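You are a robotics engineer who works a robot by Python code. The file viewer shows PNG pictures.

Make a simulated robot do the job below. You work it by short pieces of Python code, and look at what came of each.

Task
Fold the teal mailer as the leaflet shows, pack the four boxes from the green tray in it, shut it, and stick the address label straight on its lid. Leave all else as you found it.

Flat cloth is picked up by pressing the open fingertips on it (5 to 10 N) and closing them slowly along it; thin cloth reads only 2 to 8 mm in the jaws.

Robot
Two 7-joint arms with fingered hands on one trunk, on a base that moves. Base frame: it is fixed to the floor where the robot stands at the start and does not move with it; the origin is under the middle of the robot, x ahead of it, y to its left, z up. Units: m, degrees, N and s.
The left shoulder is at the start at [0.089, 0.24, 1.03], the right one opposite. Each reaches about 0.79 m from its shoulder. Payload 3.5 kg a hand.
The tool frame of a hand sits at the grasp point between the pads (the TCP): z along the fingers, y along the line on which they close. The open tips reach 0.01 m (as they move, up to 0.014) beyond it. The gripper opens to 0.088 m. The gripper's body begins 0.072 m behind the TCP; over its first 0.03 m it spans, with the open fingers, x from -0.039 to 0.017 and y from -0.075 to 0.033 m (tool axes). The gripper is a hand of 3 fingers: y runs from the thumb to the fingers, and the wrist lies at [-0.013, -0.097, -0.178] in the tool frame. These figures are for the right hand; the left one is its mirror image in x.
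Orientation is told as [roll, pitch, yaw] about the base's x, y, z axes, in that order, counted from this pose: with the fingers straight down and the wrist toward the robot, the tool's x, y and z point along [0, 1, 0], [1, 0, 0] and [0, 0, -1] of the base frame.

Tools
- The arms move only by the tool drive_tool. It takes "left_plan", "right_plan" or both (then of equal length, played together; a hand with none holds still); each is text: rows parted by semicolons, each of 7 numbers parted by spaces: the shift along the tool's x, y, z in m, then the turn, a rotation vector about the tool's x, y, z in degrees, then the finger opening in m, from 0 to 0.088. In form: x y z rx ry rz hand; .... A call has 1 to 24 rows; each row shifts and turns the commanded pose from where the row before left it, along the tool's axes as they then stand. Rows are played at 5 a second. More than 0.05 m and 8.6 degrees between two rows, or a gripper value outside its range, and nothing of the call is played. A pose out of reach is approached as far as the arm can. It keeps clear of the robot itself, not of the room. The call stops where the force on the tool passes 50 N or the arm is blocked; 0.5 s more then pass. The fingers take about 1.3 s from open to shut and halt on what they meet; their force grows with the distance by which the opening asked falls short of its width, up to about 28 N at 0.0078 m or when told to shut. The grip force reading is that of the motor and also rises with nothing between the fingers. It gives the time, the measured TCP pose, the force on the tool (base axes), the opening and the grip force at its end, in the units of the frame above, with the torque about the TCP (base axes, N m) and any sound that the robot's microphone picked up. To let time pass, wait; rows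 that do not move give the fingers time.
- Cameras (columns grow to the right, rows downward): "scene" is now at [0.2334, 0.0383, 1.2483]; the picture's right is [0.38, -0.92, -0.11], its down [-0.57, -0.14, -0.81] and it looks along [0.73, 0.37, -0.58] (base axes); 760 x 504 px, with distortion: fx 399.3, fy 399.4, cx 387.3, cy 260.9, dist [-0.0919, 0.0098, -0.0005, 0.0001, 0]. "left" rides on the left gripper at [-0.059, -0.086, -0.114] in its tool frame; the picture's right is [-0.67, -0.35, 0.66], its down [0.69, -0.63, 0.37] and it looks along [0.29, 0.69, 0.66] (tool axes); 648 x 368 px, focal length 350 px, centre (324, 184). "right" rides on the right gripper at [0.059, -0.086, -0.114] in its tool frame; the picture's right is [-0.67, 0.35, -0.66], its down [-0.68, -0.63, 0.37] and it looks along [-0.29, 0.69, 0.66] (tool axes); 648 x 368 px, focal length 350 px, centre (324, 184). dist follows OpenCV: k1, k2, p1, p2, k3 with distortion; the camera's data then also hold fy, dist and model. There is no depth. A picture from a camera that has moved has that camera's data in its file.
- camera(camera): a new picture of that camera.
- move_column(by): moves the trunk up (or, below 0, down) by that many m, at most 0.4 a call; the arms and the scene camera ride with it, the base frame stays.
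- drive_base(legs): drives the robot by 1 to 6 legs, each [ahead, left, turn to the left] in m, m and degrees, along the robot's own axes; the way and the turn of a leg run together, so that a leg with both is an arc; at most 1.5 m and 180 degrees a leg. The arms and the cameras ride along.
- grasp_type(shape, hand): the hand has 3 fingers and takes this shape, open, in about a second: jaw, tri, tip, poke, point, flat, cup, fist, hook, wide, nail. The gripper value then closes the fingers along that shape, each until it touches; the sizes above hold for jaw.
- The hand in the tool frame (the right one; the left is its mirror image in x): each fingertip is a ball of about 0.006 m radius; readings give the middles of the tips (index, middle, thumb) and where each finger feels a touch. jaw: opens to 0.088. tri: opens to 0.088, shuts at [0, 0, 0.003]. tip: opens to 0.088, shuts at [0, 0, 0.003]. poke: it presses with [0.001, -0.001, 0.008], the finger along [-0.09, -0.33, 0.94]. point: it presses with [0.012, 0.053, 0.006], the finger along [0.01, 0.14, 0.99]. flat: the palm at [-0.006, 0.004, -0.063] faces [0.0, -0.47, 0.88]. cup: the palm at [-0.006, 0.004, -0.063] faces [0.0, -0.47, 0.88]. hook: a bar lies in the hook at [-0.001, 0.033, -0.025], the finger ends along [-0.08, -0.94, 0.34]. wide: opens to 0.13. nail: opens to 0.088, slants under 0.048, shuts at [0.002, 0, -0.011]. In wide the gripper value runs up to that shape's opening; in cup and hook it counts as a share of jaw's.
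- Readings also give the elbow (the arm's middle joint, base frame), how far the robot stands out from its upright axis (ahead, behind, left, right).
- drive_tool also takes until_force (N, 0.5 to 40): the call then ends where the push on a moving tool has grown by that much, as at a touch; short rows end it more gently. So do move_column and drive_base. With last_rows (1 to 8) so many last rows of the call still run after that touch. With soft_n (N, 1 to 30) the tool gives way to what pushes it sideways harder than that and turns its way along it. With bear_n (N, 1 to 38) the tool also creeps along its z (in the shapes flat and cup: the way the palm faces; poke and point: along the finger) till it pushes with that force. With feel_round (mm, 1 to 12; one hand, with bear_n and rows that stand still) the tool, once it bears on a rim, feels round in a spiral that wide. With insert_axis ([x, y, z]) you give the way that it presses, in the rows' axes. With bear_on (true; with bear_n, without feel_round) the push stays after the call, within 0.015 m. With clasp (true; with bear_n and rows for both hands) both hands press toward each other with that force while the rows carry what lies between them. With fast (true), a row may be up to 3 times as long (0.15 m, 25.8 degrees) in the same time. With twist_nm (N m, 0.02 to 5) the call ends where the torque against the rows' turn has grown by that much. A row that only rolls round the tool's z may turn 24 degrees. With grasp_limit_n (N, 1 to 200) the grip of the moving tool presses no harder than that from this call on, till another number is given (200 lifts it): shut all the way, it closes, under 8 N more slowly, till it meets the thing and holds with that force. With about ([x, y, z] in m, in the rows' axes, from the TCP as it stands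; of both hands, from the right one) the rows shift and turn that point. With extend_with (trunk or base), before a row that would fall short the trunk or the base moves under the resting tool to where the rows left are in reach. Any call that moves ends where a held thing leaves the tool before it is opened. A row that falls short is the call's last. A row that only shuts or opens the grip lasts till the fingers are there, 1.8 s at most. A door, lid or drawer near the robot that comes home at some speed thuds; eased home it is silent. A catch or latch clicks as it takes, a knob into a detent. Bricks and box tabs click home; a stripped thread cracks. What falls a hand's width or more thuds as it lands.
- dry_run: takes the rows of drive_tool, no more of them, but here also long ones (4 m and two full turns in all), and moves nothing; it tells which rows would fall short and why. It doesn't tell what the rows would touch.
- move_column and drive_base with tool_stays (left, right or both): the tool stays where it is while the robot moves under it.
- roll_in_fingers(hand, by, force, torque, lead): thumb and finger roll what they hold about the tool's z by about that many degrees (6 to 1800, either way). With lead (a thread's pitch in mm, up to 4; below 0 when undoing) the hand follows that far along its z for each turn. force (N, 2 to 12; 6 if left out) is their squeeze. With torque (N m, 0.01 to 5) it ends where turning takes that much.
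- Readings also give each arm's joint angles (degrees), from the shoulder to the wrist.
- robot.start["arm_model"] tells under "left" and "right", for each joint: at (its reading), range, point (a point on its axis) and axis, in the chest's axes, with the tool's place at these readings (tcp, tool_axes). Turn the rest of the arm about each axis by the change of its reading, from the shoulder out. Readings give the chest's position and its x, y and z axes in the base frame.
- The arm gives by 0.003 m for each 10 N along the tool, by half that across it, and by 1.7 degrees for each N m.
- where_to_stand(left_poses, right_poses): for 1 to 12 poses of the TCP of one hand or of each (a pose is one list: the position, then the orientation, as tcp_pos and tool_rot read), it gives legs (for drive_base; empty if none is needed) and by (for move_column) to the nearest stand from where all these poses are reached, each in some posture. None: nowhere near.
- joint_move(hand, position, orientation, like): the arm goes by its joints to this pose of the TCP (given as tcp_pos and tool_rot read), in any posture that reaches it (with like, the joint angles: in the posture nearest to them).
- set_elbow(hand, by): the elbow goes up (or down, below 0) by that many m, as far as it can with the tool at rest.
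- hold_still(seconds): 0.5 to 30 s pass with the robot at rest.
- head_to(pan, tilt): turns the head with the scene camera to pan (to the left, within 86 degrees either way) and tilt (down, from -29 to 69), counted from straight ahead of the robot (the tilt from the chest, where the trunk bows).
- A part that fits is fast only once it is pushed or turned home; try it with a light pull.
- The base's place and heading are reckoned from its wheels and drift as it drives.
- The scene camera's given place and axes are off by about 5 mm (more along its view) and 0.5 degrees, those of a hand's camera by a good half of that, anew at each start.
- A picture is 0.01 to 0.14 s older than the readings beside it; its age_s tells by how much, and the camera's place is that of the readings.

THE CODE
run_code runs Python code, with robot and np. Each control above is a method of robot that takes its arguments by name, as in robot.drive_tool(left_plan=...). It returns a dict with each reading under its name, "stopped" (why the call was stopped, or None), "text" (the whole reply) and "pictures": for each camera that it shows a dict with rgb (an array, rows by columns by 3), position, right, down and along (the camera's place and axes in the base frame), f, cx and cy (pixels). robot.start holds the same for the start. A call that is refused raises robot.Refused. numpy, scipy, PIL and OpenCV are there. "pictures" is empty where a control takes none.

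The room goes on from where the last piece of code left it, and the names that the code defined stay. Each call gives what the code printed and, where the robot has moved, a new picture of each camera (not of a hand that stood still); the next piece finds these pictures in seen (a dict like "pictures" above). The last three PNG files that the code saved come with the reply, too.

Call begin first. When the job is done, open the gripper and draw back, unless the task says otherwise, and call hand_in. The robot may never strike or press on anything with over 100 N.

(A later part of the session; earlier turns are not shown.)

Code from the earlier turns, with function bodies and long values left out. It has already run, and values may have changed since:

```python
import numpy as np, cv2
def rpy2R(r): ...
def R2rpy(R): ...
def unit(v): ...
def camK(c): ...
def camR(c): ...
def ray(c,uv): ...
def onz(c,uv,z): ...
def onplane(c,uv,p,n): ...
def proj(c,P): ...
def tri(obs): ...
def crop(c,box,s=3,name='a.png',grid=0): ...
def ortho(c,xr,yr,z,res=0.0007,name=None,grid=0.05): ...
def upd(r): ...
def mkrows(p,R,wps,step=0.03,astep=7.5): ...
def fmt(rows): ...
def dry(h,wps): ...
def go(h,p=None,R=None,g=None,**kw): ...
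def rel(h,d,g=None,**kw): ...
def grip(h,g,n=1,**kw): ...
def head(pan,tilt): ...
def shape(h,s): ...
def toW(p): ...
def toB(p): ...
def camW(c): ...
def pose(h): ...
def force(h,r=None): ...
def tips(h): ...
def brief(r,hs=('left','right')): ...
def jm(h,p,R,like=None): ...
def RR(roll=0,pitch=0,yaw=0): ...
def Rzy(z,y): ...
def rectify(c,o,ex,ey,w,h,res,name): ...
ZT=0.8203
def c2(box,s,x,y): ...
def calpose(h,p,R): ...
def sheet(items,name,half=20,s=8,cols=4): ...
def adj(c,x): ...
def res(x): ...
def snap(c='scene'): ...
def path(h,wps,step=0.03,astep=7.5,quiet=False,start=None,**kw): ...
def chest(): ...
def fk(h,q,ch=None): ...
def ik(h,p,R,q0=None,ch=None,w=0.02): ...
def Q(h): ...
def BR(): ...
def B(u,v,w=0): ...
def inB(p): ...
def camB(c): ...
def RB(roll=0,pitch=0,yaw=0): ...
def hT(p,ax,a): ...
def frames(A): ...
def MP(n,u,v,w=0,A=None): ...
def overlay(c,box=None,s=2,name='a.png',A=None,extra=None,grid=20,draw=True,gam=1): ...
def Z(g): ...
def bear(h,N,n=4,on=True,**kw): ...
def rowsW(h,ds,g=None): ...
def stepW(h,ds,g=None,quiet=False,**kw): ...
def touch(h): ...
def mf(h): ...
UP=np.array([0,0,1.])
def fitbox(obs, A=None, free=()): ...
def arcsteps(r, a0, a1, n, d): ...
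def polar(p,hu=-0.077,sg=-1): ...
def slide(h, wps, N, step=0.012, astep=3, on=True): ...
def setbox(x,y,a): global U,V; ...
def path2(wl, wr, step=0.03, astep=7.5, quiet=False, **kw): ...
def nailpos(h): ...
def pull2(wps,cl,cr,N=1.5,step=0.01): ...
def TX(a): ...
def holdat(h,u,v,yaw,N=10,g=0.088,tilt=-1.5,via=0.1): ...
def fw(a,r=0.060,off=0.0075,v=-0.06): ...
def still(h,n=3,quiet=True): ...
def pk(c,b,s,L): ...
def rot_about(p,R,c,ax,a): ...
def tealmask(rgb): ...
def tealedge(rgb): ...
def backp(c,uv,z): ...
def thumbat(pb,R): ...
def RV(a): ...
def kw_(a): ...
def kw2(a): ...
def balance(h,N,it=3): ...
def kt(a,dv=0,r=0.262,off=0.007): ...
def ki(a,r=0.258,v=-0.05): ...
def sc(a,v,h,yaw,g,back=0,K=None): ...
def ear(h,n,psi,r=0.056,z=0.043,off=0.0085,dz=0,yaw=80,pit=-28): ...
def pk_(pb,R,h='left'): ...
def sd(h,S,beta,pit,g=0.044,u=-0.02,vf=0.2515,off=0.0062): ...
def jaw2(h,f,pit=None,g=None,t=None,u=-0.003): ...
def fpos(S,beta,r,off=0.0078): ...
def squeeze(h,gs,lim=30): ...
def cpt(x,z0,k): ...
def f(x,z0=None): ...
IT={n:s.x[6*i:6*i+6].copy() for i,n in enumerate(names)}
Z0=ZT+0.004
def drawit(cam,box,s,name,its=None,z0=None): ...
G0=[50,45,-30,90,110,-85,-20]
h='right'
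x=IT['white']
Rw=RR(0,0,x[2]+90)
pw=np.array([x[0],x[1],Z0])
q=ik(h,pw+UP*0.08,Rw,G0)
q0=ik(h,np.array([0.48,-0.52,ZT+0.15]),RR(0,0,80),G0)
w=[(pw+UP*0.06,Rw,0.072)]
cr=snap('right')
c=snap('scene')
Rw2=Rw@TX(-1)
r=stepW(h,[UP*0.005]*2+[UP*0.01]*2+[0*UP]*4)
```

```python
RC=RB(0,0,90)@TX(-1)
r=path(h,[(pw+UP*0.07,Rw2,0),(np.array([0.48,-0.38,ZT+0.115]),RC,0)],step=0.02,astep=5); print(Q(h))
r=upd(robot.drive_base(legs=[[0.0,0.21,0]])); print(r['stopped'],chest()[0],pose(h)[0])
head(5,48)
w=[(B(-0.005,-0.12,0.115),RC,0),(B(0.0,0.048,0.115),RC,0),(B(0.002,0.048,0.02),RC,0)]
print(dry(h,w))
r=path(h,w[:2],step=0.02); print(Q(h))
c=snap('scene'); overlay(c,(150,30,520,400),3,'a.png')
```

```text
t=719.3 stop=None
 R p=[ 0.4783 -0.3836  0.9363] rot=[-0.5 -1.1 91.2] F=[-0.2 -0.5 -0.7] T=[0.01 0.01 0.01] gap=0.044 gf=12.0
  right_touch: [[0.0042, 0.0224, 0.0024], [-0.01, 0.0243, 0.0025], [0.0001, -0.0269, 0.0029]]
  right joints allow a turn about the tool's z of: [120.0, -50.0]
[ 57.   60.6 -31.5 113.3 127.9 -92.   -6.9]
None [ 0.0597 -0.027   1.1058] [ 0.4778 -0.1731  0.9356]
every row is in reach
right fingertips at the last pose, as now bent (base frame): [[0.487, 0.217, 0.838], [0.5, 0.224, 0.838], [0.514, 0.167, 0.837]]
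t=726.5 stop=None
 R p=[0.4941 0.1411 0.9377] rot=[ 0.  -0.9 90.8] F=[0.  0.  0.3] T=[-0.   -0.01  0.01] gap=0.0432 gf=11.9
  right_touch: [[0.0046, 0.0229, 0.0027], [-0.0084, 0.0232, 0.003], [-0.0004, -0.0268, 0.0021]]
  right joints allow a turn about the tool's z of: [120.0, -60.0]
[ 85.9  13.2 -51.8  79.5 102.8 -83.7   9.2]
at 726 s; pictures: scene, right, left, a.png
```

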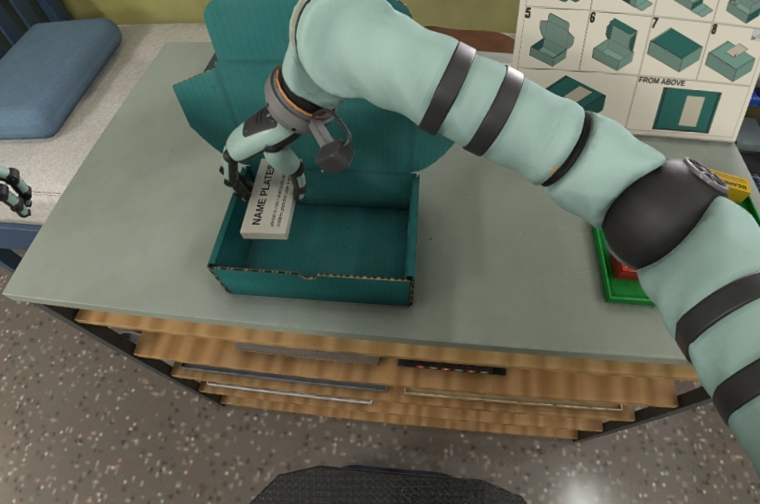

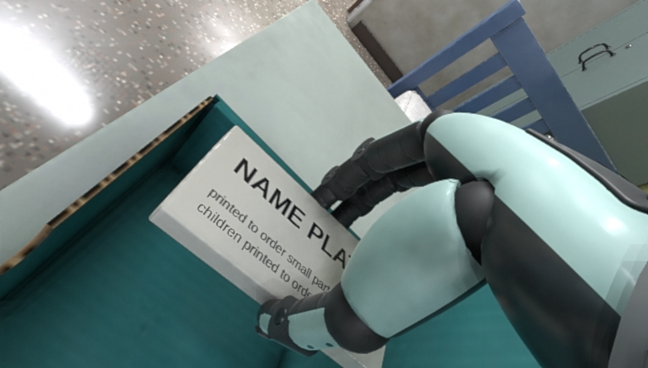

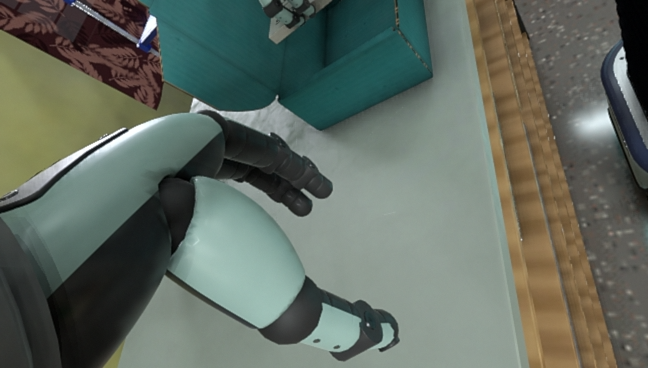

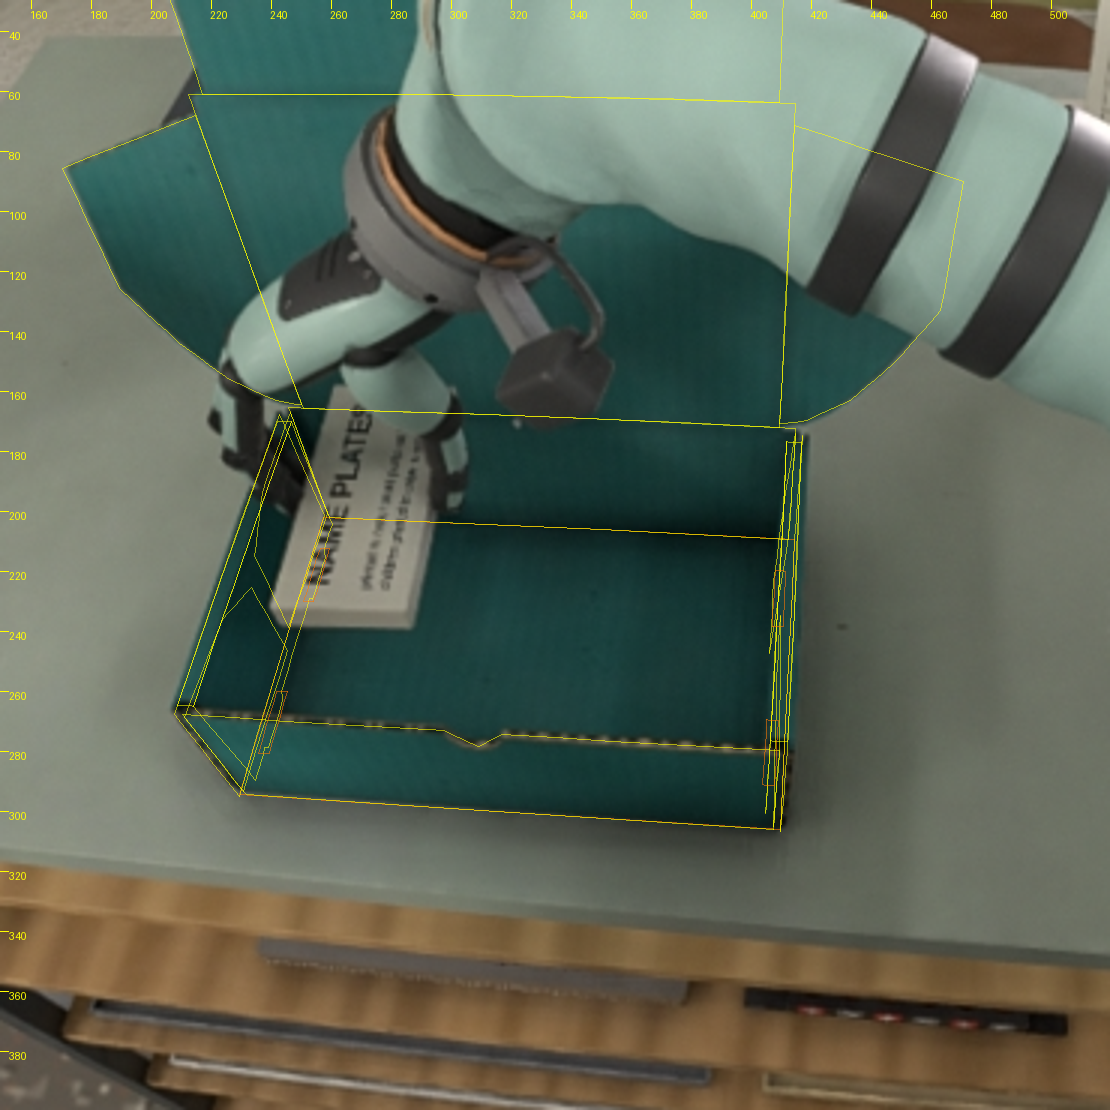

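```python
r=path(h,[(B(0.002,0.048,0.022),RC,0)],step=0.015,until_force=4)
if not r['stopped']:
    r=stepW(h,[-UP*0.002]*7,until_force=2)
    print(inB(pose(h)[0]))
    r=grip(h,0.058)
    r=stepW(h,[UP*0.01]+[UP*0.025]*4,until_force=4)
c=snap('scene'); overlay(c,(150,30,520,400),3,'a.png')
```

```text
t=730.7 stop=None
 R p=[0.4953 0.1392 0.8412] rot=[ 0.1 -1.1 91.3] F=[0.4 0.6 0.5] T=[ 0.04 -0.01  0.  ] gap=0.0434 gf=12.0
  right_touch: [[0.005, 0.023, 0.0026], [-0.009, 0.0226, 0.0034], [-0.0007, -0.027, 0.0034]]
  right joints allow a turn about the tool's z of: [110.0, -50.0]
t=732.4 stop=stopped in row 6 (right hand): the force on the tool changed by as much as was asked; the commanded pose now lies on the row's line, as far along as the tool got
 R p=[0.4949 0.1398 0.8325] rot=[ 0.1 -1.  91.3] F=[-0.4  0.6  0.7] T=[-0.01  0.05  0.  ] gap=0.0437 gf=12.7
  right_touch: [[0.0044, 0.0227, 0.0035], [-0.0091, 0.0238, 0.0034], [-0.0001, -0.0269, 0.0026]]
  right joints allow a turn about the tool's z of: [110.0, -50.0]
  stopped in row 6 (right hand): the force on the tool changed by as much as was asked; the commanded pose now lies on the row's line, as far along as the tool got
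[0.0022 0.0478 0.0122]
t=733.6 stop=None
 R p=[0.4949 0.1399 0.8324] rot=[ 0.1 -1.  91.3] F=[0.1 0.6 1.3] T=[ 0.03 -0.03 -0.01] gap=0.0583 gf=0.0
  left_mean force: [-0.13, -0.1, 0.0]
  right_mean force: [-0.26, -0.04, 0.11]
  right joints allow a turn about the tool's z of: [110.0, -50.0]
t=738.5 stop=None
 R p=[0.4944 0.1385 0.9435] rot=[ 0.1 -1.  91.3] F=[-0.1 -0.8  0.1] T=[-0.03  0.01  0.  ] gap=0.0583 gf=0.0
  right joints allow a turn about the tool's z of: [120.0, -60.0]
at 738 s; pictures: scene, right, a.png
```

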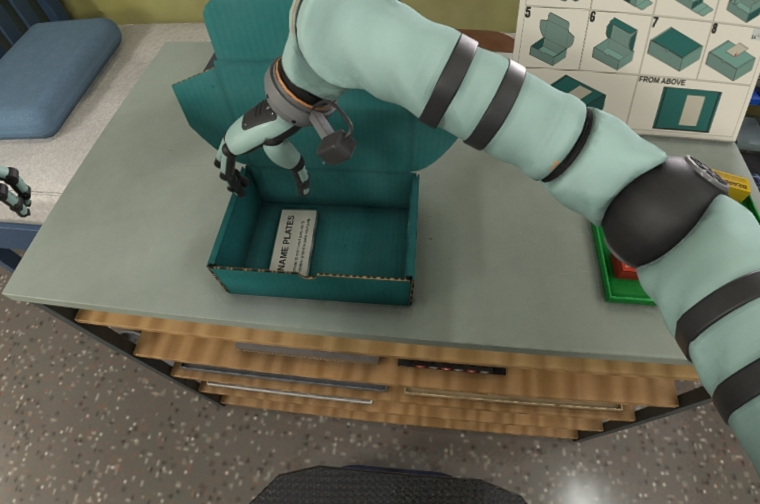

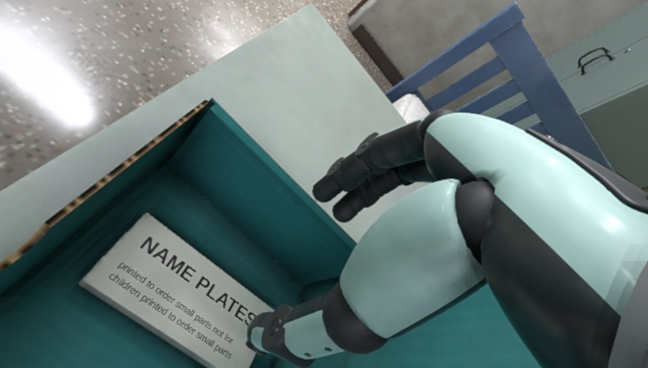

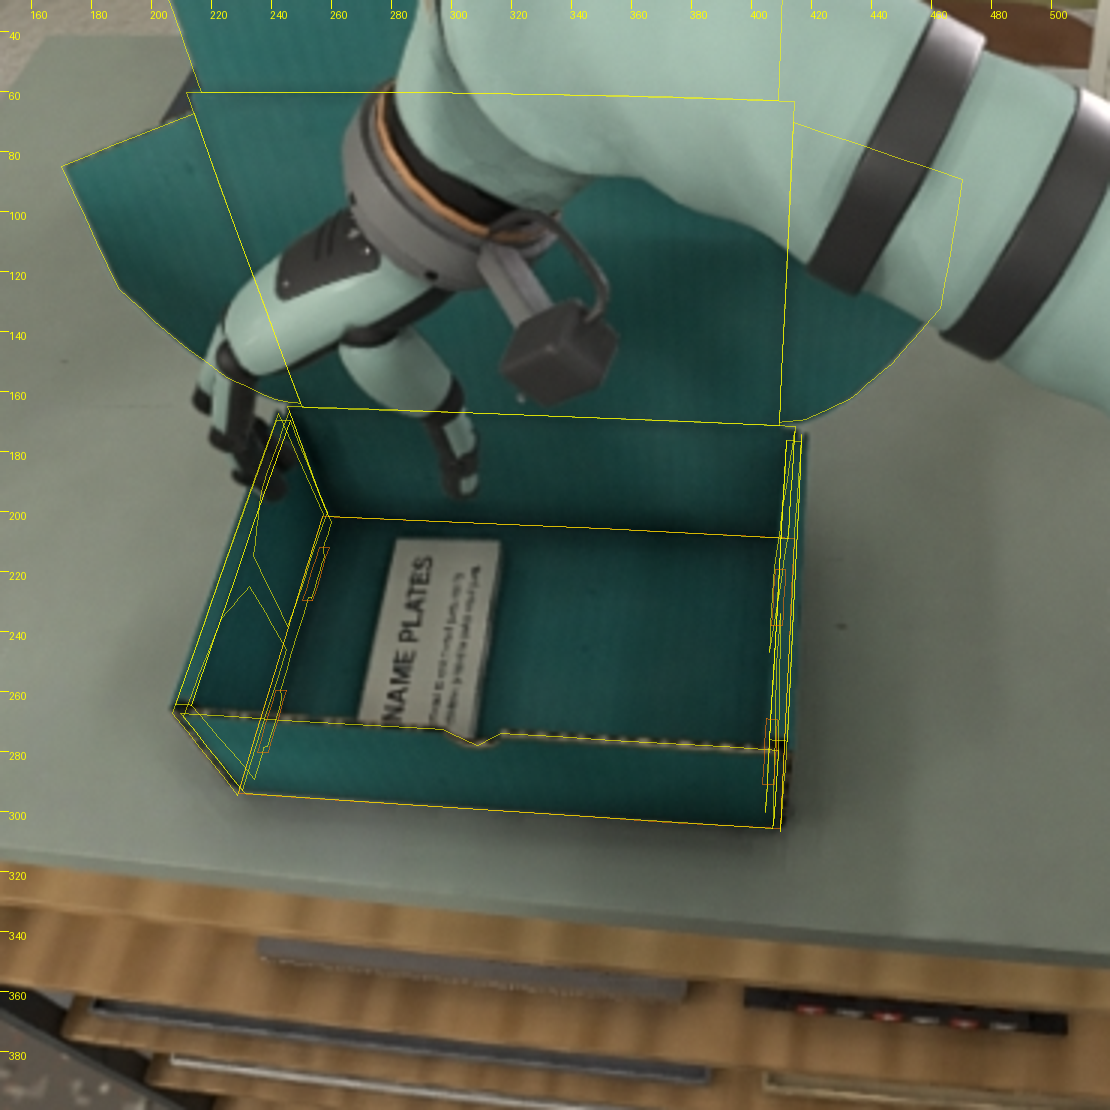

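```python
x=IT['blue']; Rb=RR(0,0,x[2]+90)@TX(-0.7); pb=np.array([x[0],x[1],Z0])
w=[(B(-0.005,-0.14,0.12),RC,0.066),(pb+UP*0.09,Rb,0.066),(pb+UP*0.045,Rb,0.066)]
print(dry(h,w+[(pb+UP*0.014,Rb,0.066)]))
r=path(h,w); print(Q(h))
head(-25,45)
cr=snap('right'); c=snap('scene'); drawit(cr,(100,60,500,368),3,'a.png'); drawit(c,(320,120,560,320),5,'b.png')
```

```text
every row is in reach
right fingertips at the last pose, as now bent (base frame): [[0.768, -0.23, 0.836], [0.782, -0.228, 0.836], [0.784, -0.299, 0.835]]
t=743.6 stop=None
 R p=[ 0.5876 -0.3864  0.8693] rot=[-0.2 -0.9 77.3] F=[-0.8 -0.9 -0.2] T=[-0.   -0.01  0.  ] gap=0.065 gf=0.0
  right joints allow a turn about the tool's z of: [150.0, -50.0]
[  51.1   63.4  -24.7   71.1  134.4 -100.2  -37.6]
at 745 s; pictures: scene, right, a.png, b.png
```

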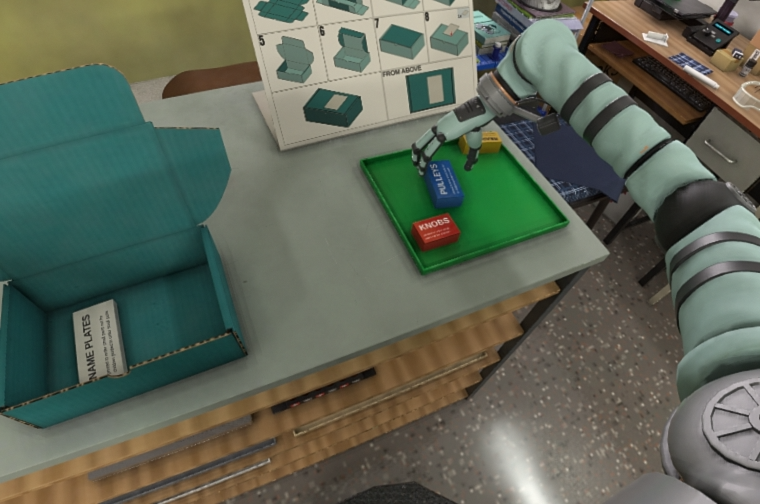

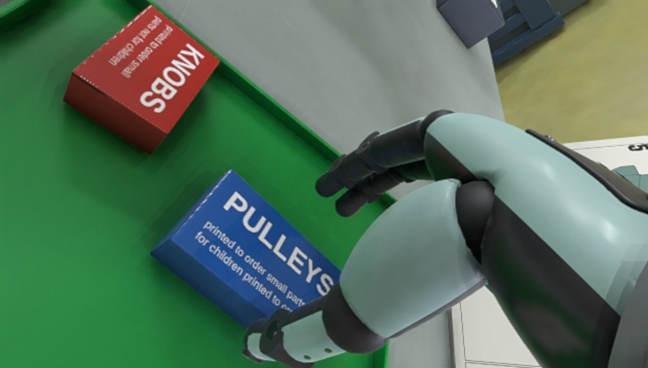

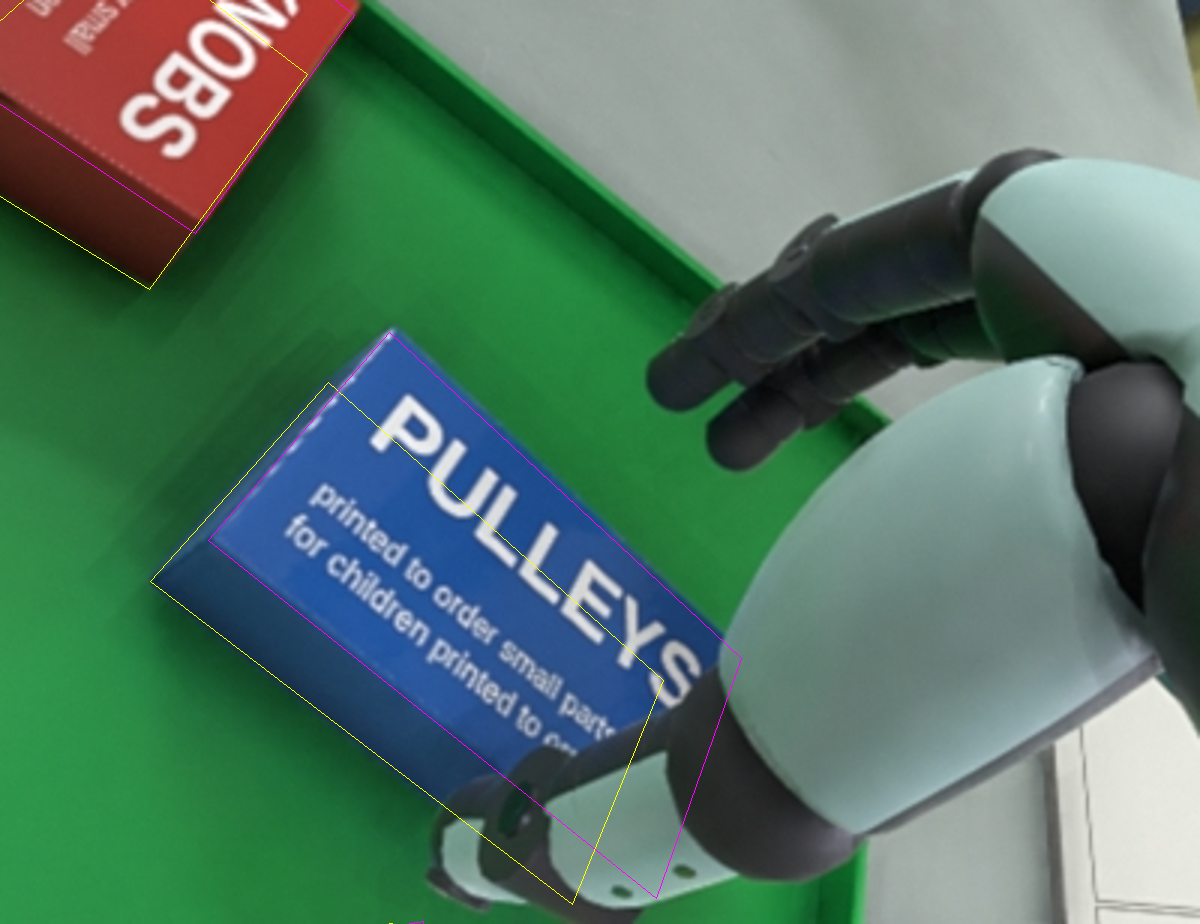

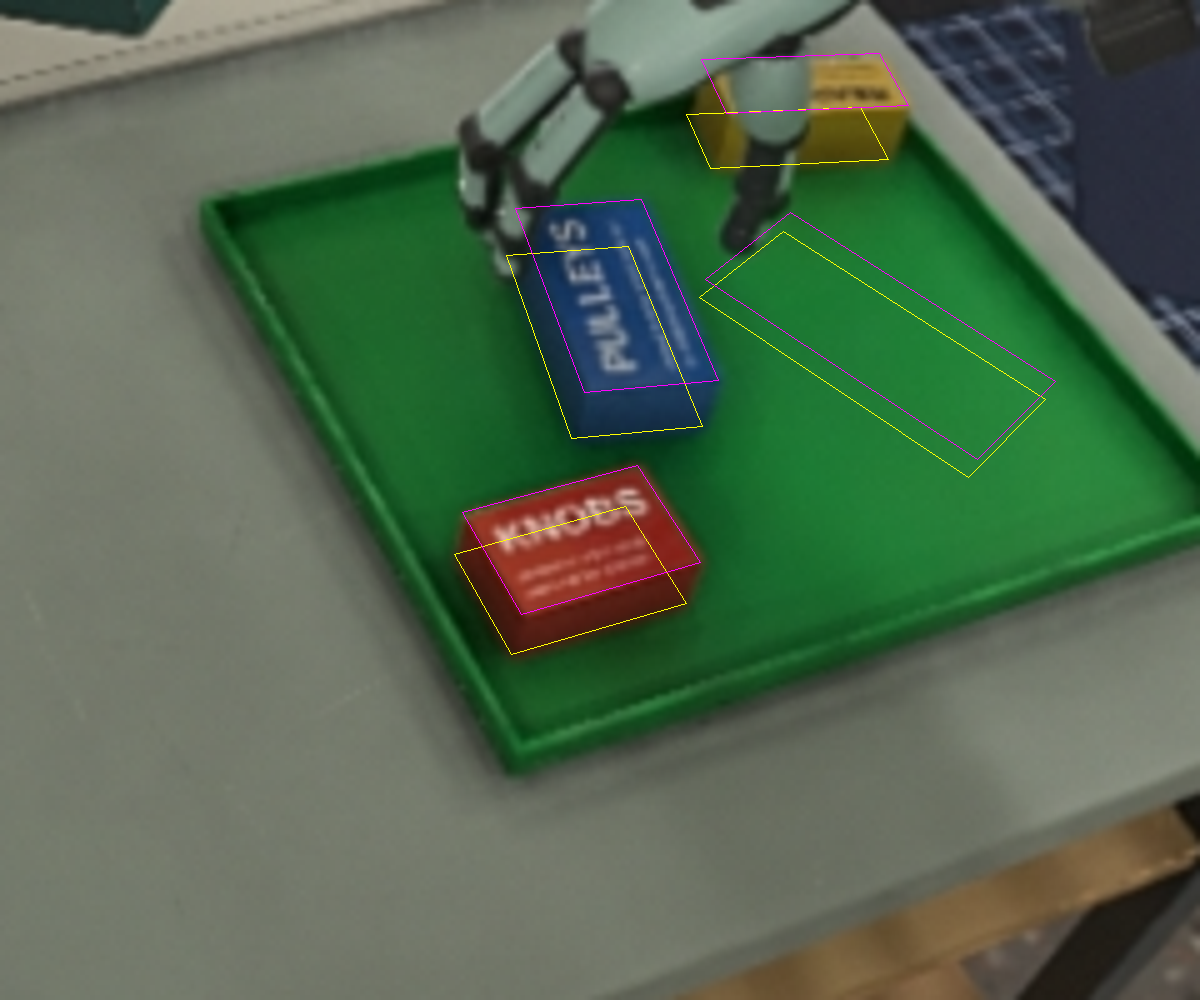

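```python
r=path(h,[(pb+UP*0.015,Rb,0.066)],step=0.01,until_force=3)
r=grip(h,0.0,grasp_limit_n=12)
r=stepW(h,[UP*0.005]*2+[UP*0.012]*2+[0*UP]*4)
RC=RB(0,0,90)@TX(-0.7)
if 0.03<r['right_finger_gap']<0.05:
    w=[(pb+UP*0.10,Rb,0),(np.array([0.49,-0.2,ZT+0.125]),RB(0,0,85),0),(B(-0.003,-0.12,0.125),RC,0),(B(0.002,0.048,0.12),RC,0)]
    r=path(h,w,step=0.025)
    head(5,48)
    c=snap('scene'); overlay(c,(150,30,520,400),3,'a.png')
```

```text
t=746.5 stop=None
 R p=[ 0.5873 -0.3863  0.8395] rot=[-0.2 -0.8 77.3] F=[-0.2 -0.2  0.5] T=[ 0.    0.   -0.01] gap=0.065 gf=0.1
  right joints allow a turn about the tool's z of: [150.0, -80.0]
t=748.0 stop=None
 R p=[ 0.5872 -0.3864  0.8395] rot=[-0.2 -0.8 77.3] F=[ 0.3 -1.  -0.9] T=[ 0.01 -0.01 -0.01] gap=0.0401 gf=11.5
  left_mean force: [-0.03, -0.02, 0.25]
  right_mean force: [0.2, 0.15, 0.07]
  right_touch: [[0.0049, 0.0219, 0.0023], [-0.0093, 0.0218, 0.0028], [0.0001, -0.0227, 0.0018]]
  right joints allow a turn about the tool's z of: [150.0, -80.0]
t=749.8 stop=None
 R p=[ 0.5877 -0.3866  0.8734] rot=[-0.2 -0.8 77.3] F=[-0.4 -0.7 -0.5] T=[ 0.01 -0.01 -0.02] gap=0.0389 gf=12.1
  left_mean force: [0.1, -0.01, -0.39]
  right_mean force: [0.15, 0.08, -0.57]
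  right_touch: [[0.0048, 0.0213, 0.0027], [-0.0108, 0.0208, 0.0032], [0.0006, -0.0241, 0.0014]]
  right joints allow a turn about the tool's z of: [150.0, -50.0]
t=756.1 stop=None
 R p=[0.4985 0.1411 0.941 ] rot=[ 0.3 -0.6 90.6] F=[-0.8 -0.2  0.3] T=[ 0.01  0.01 -0.04] gap=0.0387 gf=12.2
  right_touch: [[0.0052, 0.0207, 0.0023], [-0.0089, 0.0208, 0.0037], [-0.0002, -0.0245, 0.0021]]
  right joints allow a turn about the tool's z of: [120.0, -50.0]
at 757 s; pictures: scene, right, a.png
```

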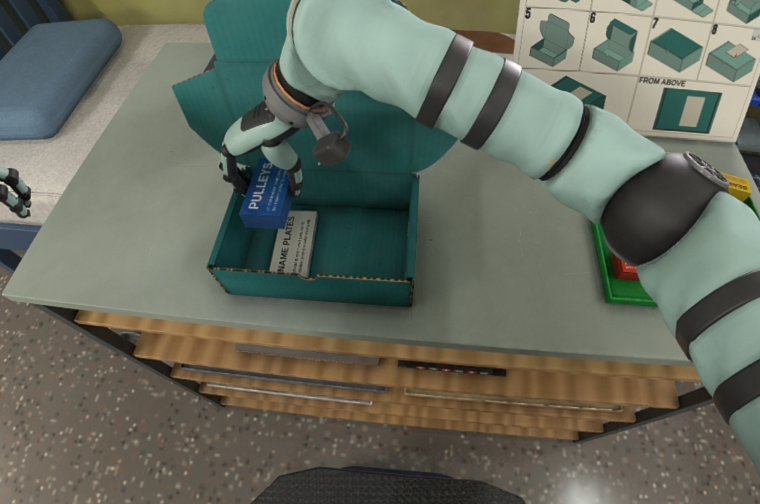

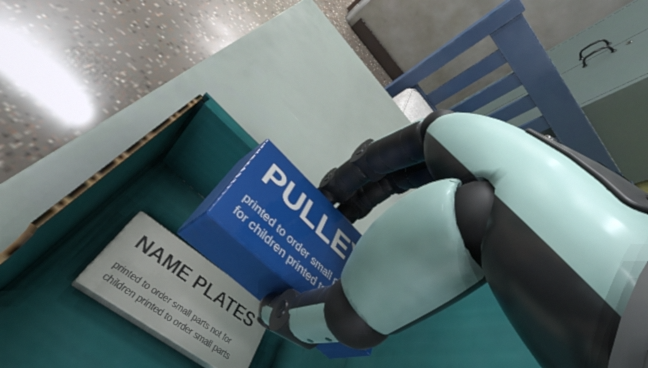

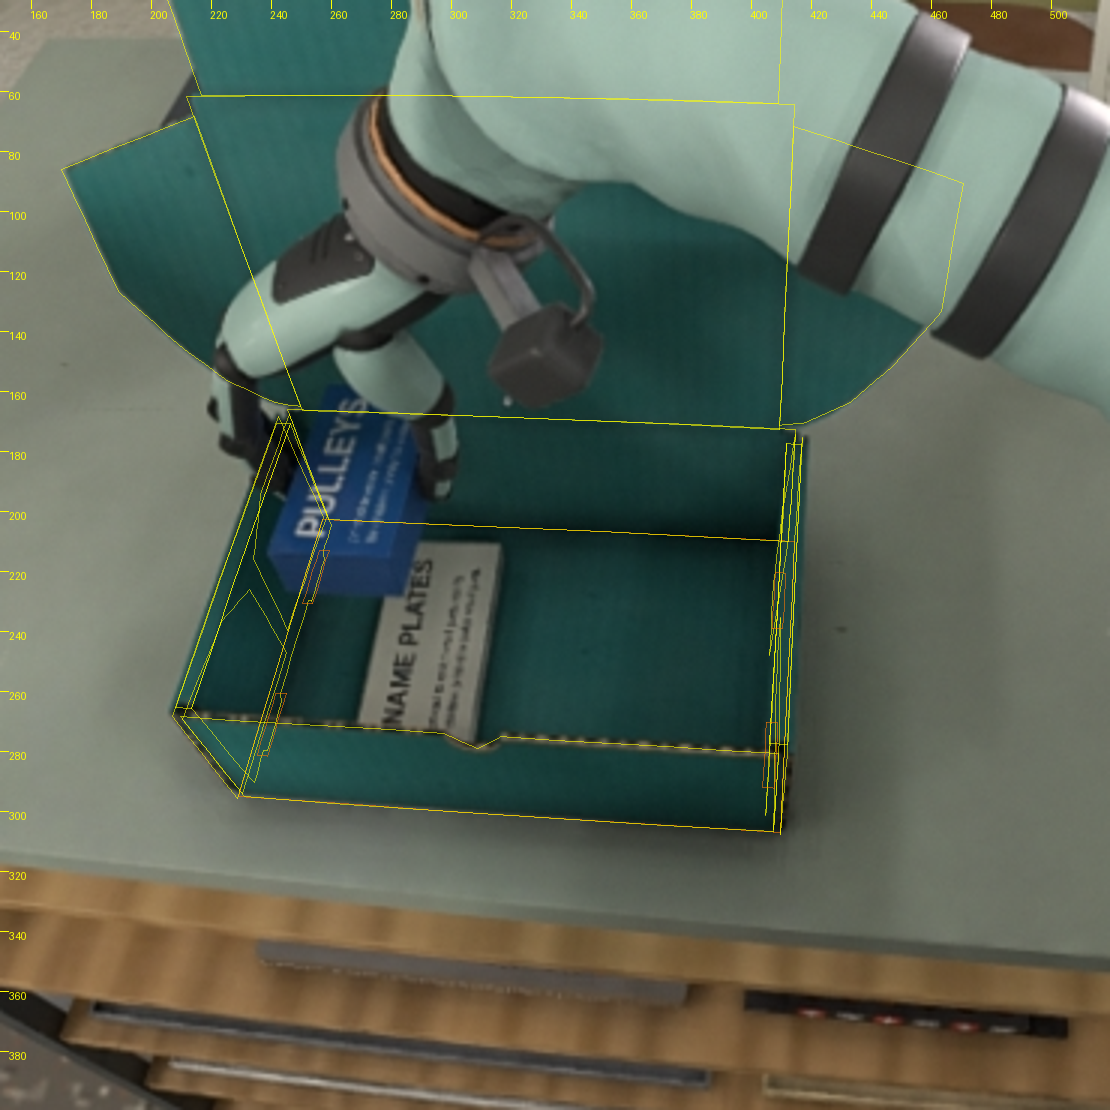

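```python
r=path(h,[(B(0.003,0.048,0.036),RC,0)],step=0.015,until_force=4)
if not r['stopped']:
    r=stepW(h,[-UP*0.002]*7,until_force=2)
    print(inB(pose(h)[0]))
    r=grip(h,0.054)
    r=stepW(h,[UP*0.01]+[UP*0.022]*4,until_force=4)
c=snap('scene'); overlay(c,(150,30,520,400),3,'a.png',draw=False)
x=IT['yellow']; Ry=RR(0,0,x[2])@TX(-0.7); py=np.array([x[0],x[1],Z0])
w=[(B(-0.005,-0.14,0.125),RC,0.054),(np.array([0.55,-0.33,ZT+0.12]),RR(0,0,40),0.05),(py+UP*0.09,Ry,0.046),(py+UP*0.05,Ry,0.046)]
print(dry(h,w+[(py+UP*0.02,Ry,0.046)]))
```

```text
t=761.6 stop=None
 R p=[0.4935 0.1391 0.8569] rot=[ 0.2 -0.6 90.9] F=[ 0.3  0.5 -0.6] T=[0.01 0.01 0.  ] gap=0.0387 gf=12.0
  right_touch: [[0.0048, 0.0206, 0.0029], [-0.0081, 0.0211, 0.0033], [0.0001, -0.0237, 0.0014]]
  right joints allow a turn about the tool's z of: [120.0, -50.0]
t=763.2 stop=stopped in row 5 (right hand): the force on the tool changed by as much as was asked; the commanded pose now lies on the row's line, as far along as the tool got
 R p=[0.4937 0.1396 0.8492] rot=[ 0.2 -0.7 90.9] F=[-0.6 -0.2  1.1] T=[-0.02 -0.06 -0.02] gap=0.0391 gf=12.2
  right_touch: [[0.0054, 0.021, 0.0037], [-0.0086, 0.021, 0.003], [-0.0005, -0.0238, 0.0022]]
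  right joints allow a turn about the tool's z of: [120.0, -50.0]
  stopped in row 5 (right hand): the force on the tool changed by as much as was asked; the commanded pose now lies on the row's line, as far along as the tool got
[0.0011 0.0476 0.0289]
t=764.4 stop=None
 R p=[0.4937 0.1396 0.849 ] rot=[ 0.2 -0.6 90.9] F=[-0.1 -0.1 -0.6] T=[ 0.03  0.04 -0.03] gap=0.0525 gf=0.1
  left_mean force: [-0.11, 0.25, 0.11]
  right_mean force: [-0.13, 0.2, 0.34]
  right joints allow a turn about the tool's z of: [120.0, -50.0]
t=768.7 stop=None
 R p=[0.4946 0.1385 0.9479] rot=[ 0.2 -0.7 90.9] F=[0.3 0.1 0.4] T=[ 0.04 -0.01  0.02] gap=0.0524 gf=0.3
  right joints allow a turn about the tool's z of: [120.0, -60.0]
every row is in reach
right fingertips at the last pose, as now bent (base frame): [[0.92, -0.338, 0.841], [0.923, -0.352, 0.841], [0.855, -0.352, 0.841]]
at 769 s; pictures: scene, right, a.png
```

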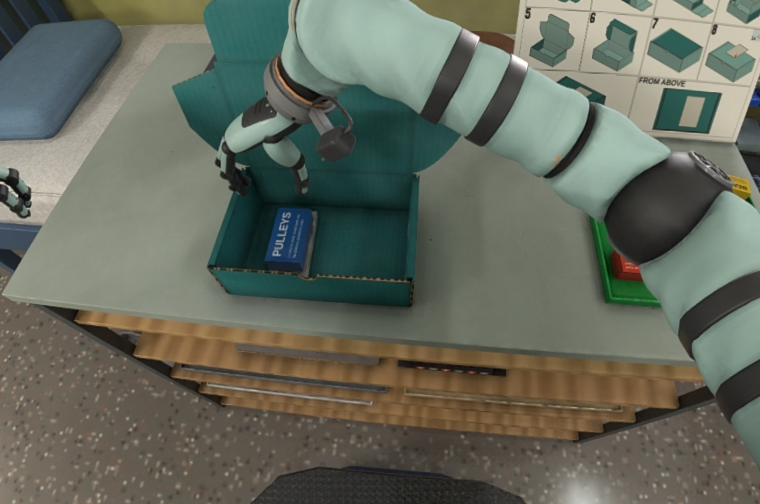

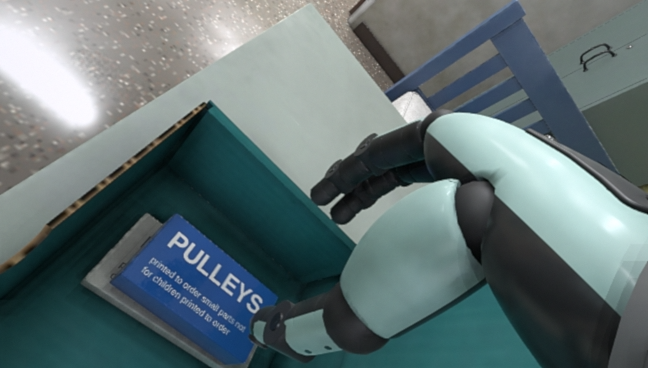

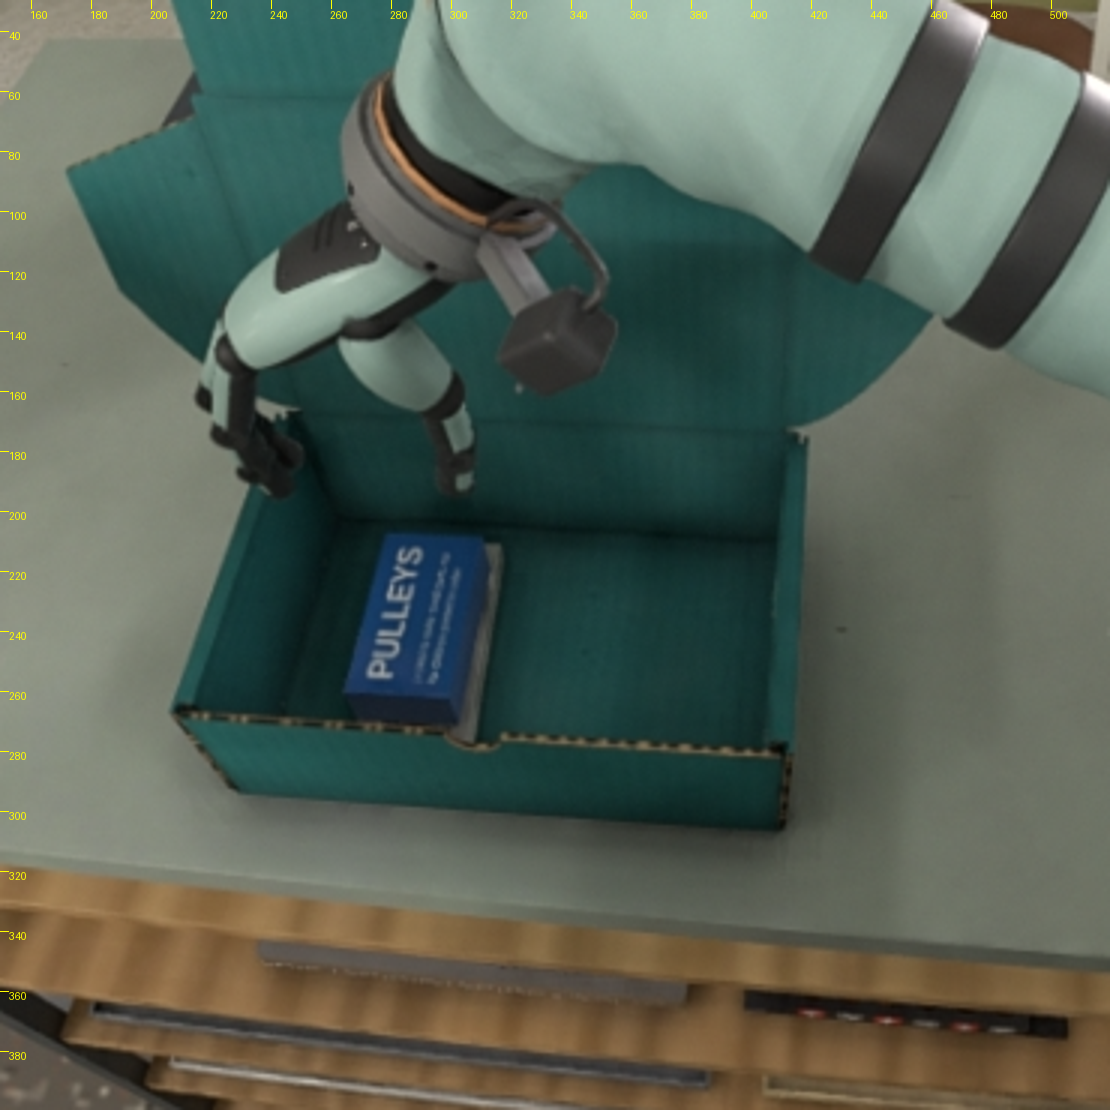

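```python
r=path(h,w); print(Q(h))
head(-30,42)
cr=snap('right'); c=snap('scene'); drawit(cr,(100,60,500,368),3,'a.png',its={'y':IT['yellow']}); drawit(c,(320,100,560,300),5,'b.png',its={'y':IT['yellow'],'r':IT['red']})
print(tips(h)-py)
```

```text
t=775.5 stop=None
 R p=[ 0.6598 -0.5062  0.8735] rot=[  0.1  -0.3 -13.5] F=[ 0.4 -0.8  0. ] T=[-0.01 -0.03  0.  ] gap=0.0459 gf=0.1
  right joints allow a turn about the tool's z of: [100.0, -60.0]
[ 51.   71.  -32.2  75.3  79.3 -69.1  47.5]
[[ 0.031  -0.0027  0.0467]
 [ 0.0287 -0.0159  0.0467]
 [-0.0276  0.0071  0.0464]]
at 777 s; pictures: scene, right, a.png, b.png
```

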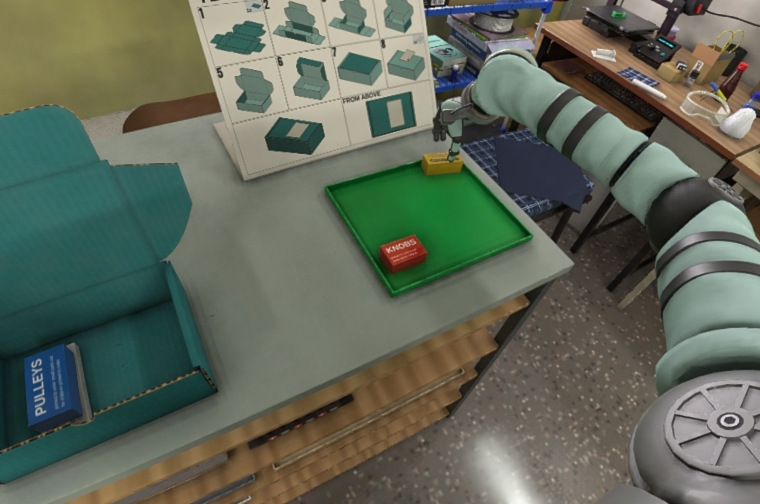

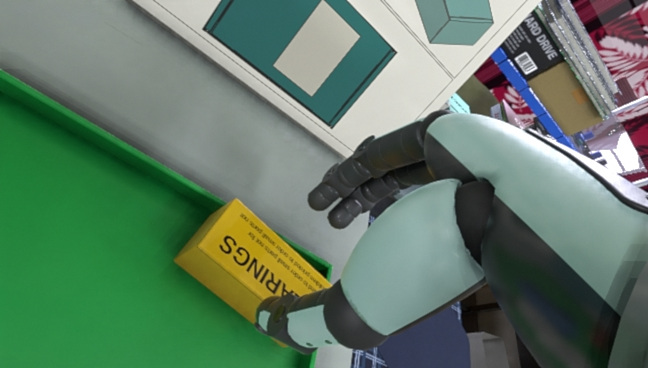

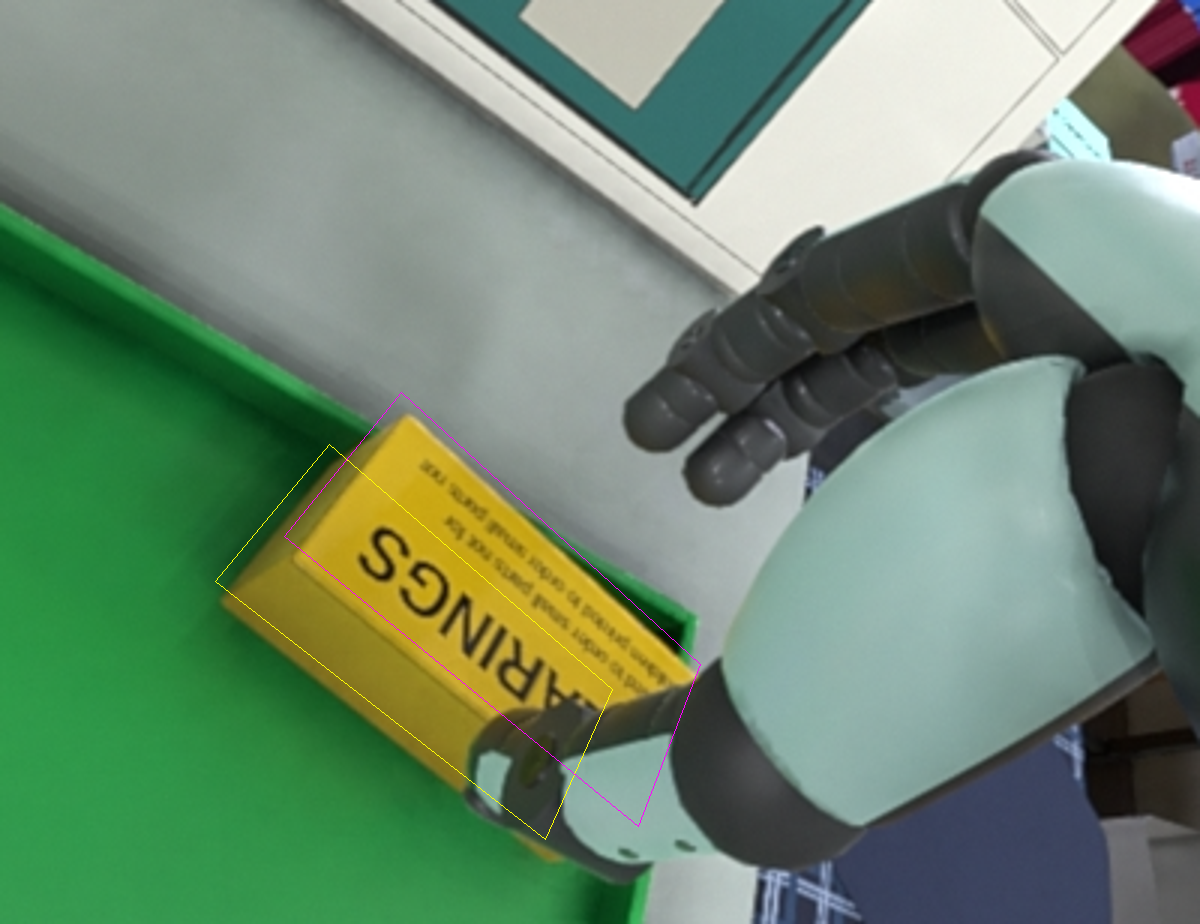

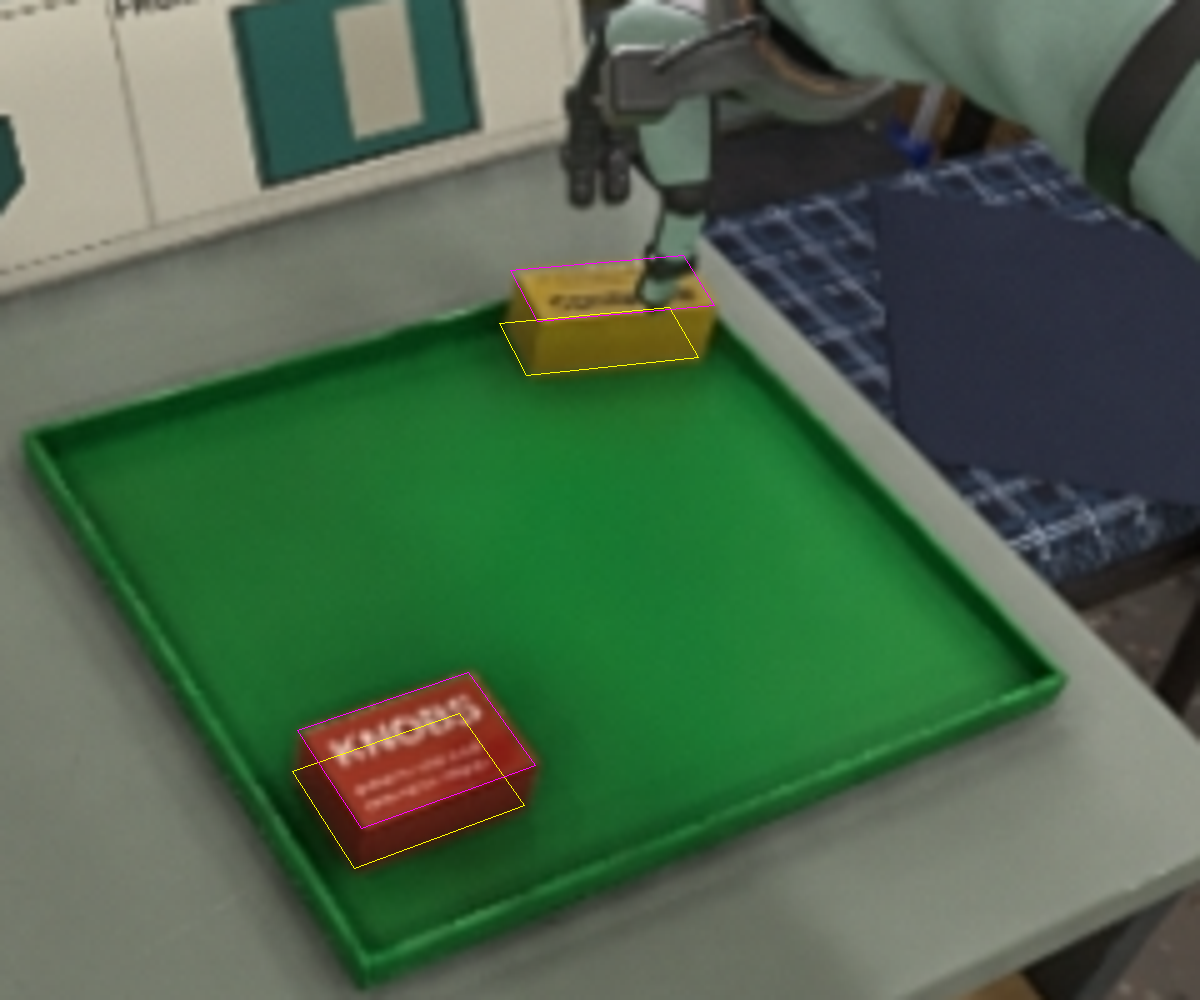

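```python
py2=py+np.array([-0.003,-0.002,0])
r=path(h,[(py2+UP*0.04,Ry,0.044),(py2+UP*0.0205,Ry,0.044)],step=0.008,until_force=3)
r=grip(h,0.0,grasp_limit_n=12)
r=stepW(h,[UP*0.005]*2+[UP*0.012]*2+[0*UP]*4)
if 0.02<r['right_finger_gap']<0.035:
    r=path(h,[(py2+np.array([-0.01,0.0,0.085]),Ry,0)],quiet=True)
    LF=snap('right'); crop(LF,(120,0,560,260),3,'a.png',grid=20)
```

```text
t=778.5 stop=None
 R p=[ 0.6538 -0.5065  0.8448] rot=[ -0.1  -0.9 -13.4] F=[0.6 0.1 0.7] T=[-0.03  0.03  0.02] gap=0.0434 gf=0.1
  right joints allow a turn about the tool's z of: [100.0, -60.0]
t=780.0 stop=None
 R p=[ 0.6539 -0.5063  0.8449] rot=[  0.   -0.9 -13.4] F=[ 0.4 -0.4 -0.5] T=[-0.01 -0.04 -0.01] gap=0.0242 gf=12.2
  left_mean force: [0.2, 0.07, 0.09]
  right_mean force: [-0.06, 0.22, 0.0]
  right_touch: [[0.005, 0.0142, 0.0031], [-0.0094, 0.0136, 0.0032], [0.0005, -0.0156, 0.0029]]
  right joints allow a turn about the tool's z of: [100.0, -60.0]
t=781.8 stop=None
 R p=[ 0.6541 -0.5079  0.8777] rot=[  0.   -0.9 -13.4] F=[-0.9  0.5 -0.5] T=[-0.   -0.01  0.03] gap=0.024 gf=12.2
  left_mean force: [-0.06, -0.03, 0.54]
  right_mean force: [0.16, 0.0, -1.14]
  right_touch: [[0.0057, 0.0145, 0.0036], [-0.0092, 0.0137, 0.0026], [-0.0001, -0.0158, 0.0034]]
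  right joints allow a turn about the tool's z of: [100.0, -60.0]
at 783 s; pictures: scene, right, a.png
```

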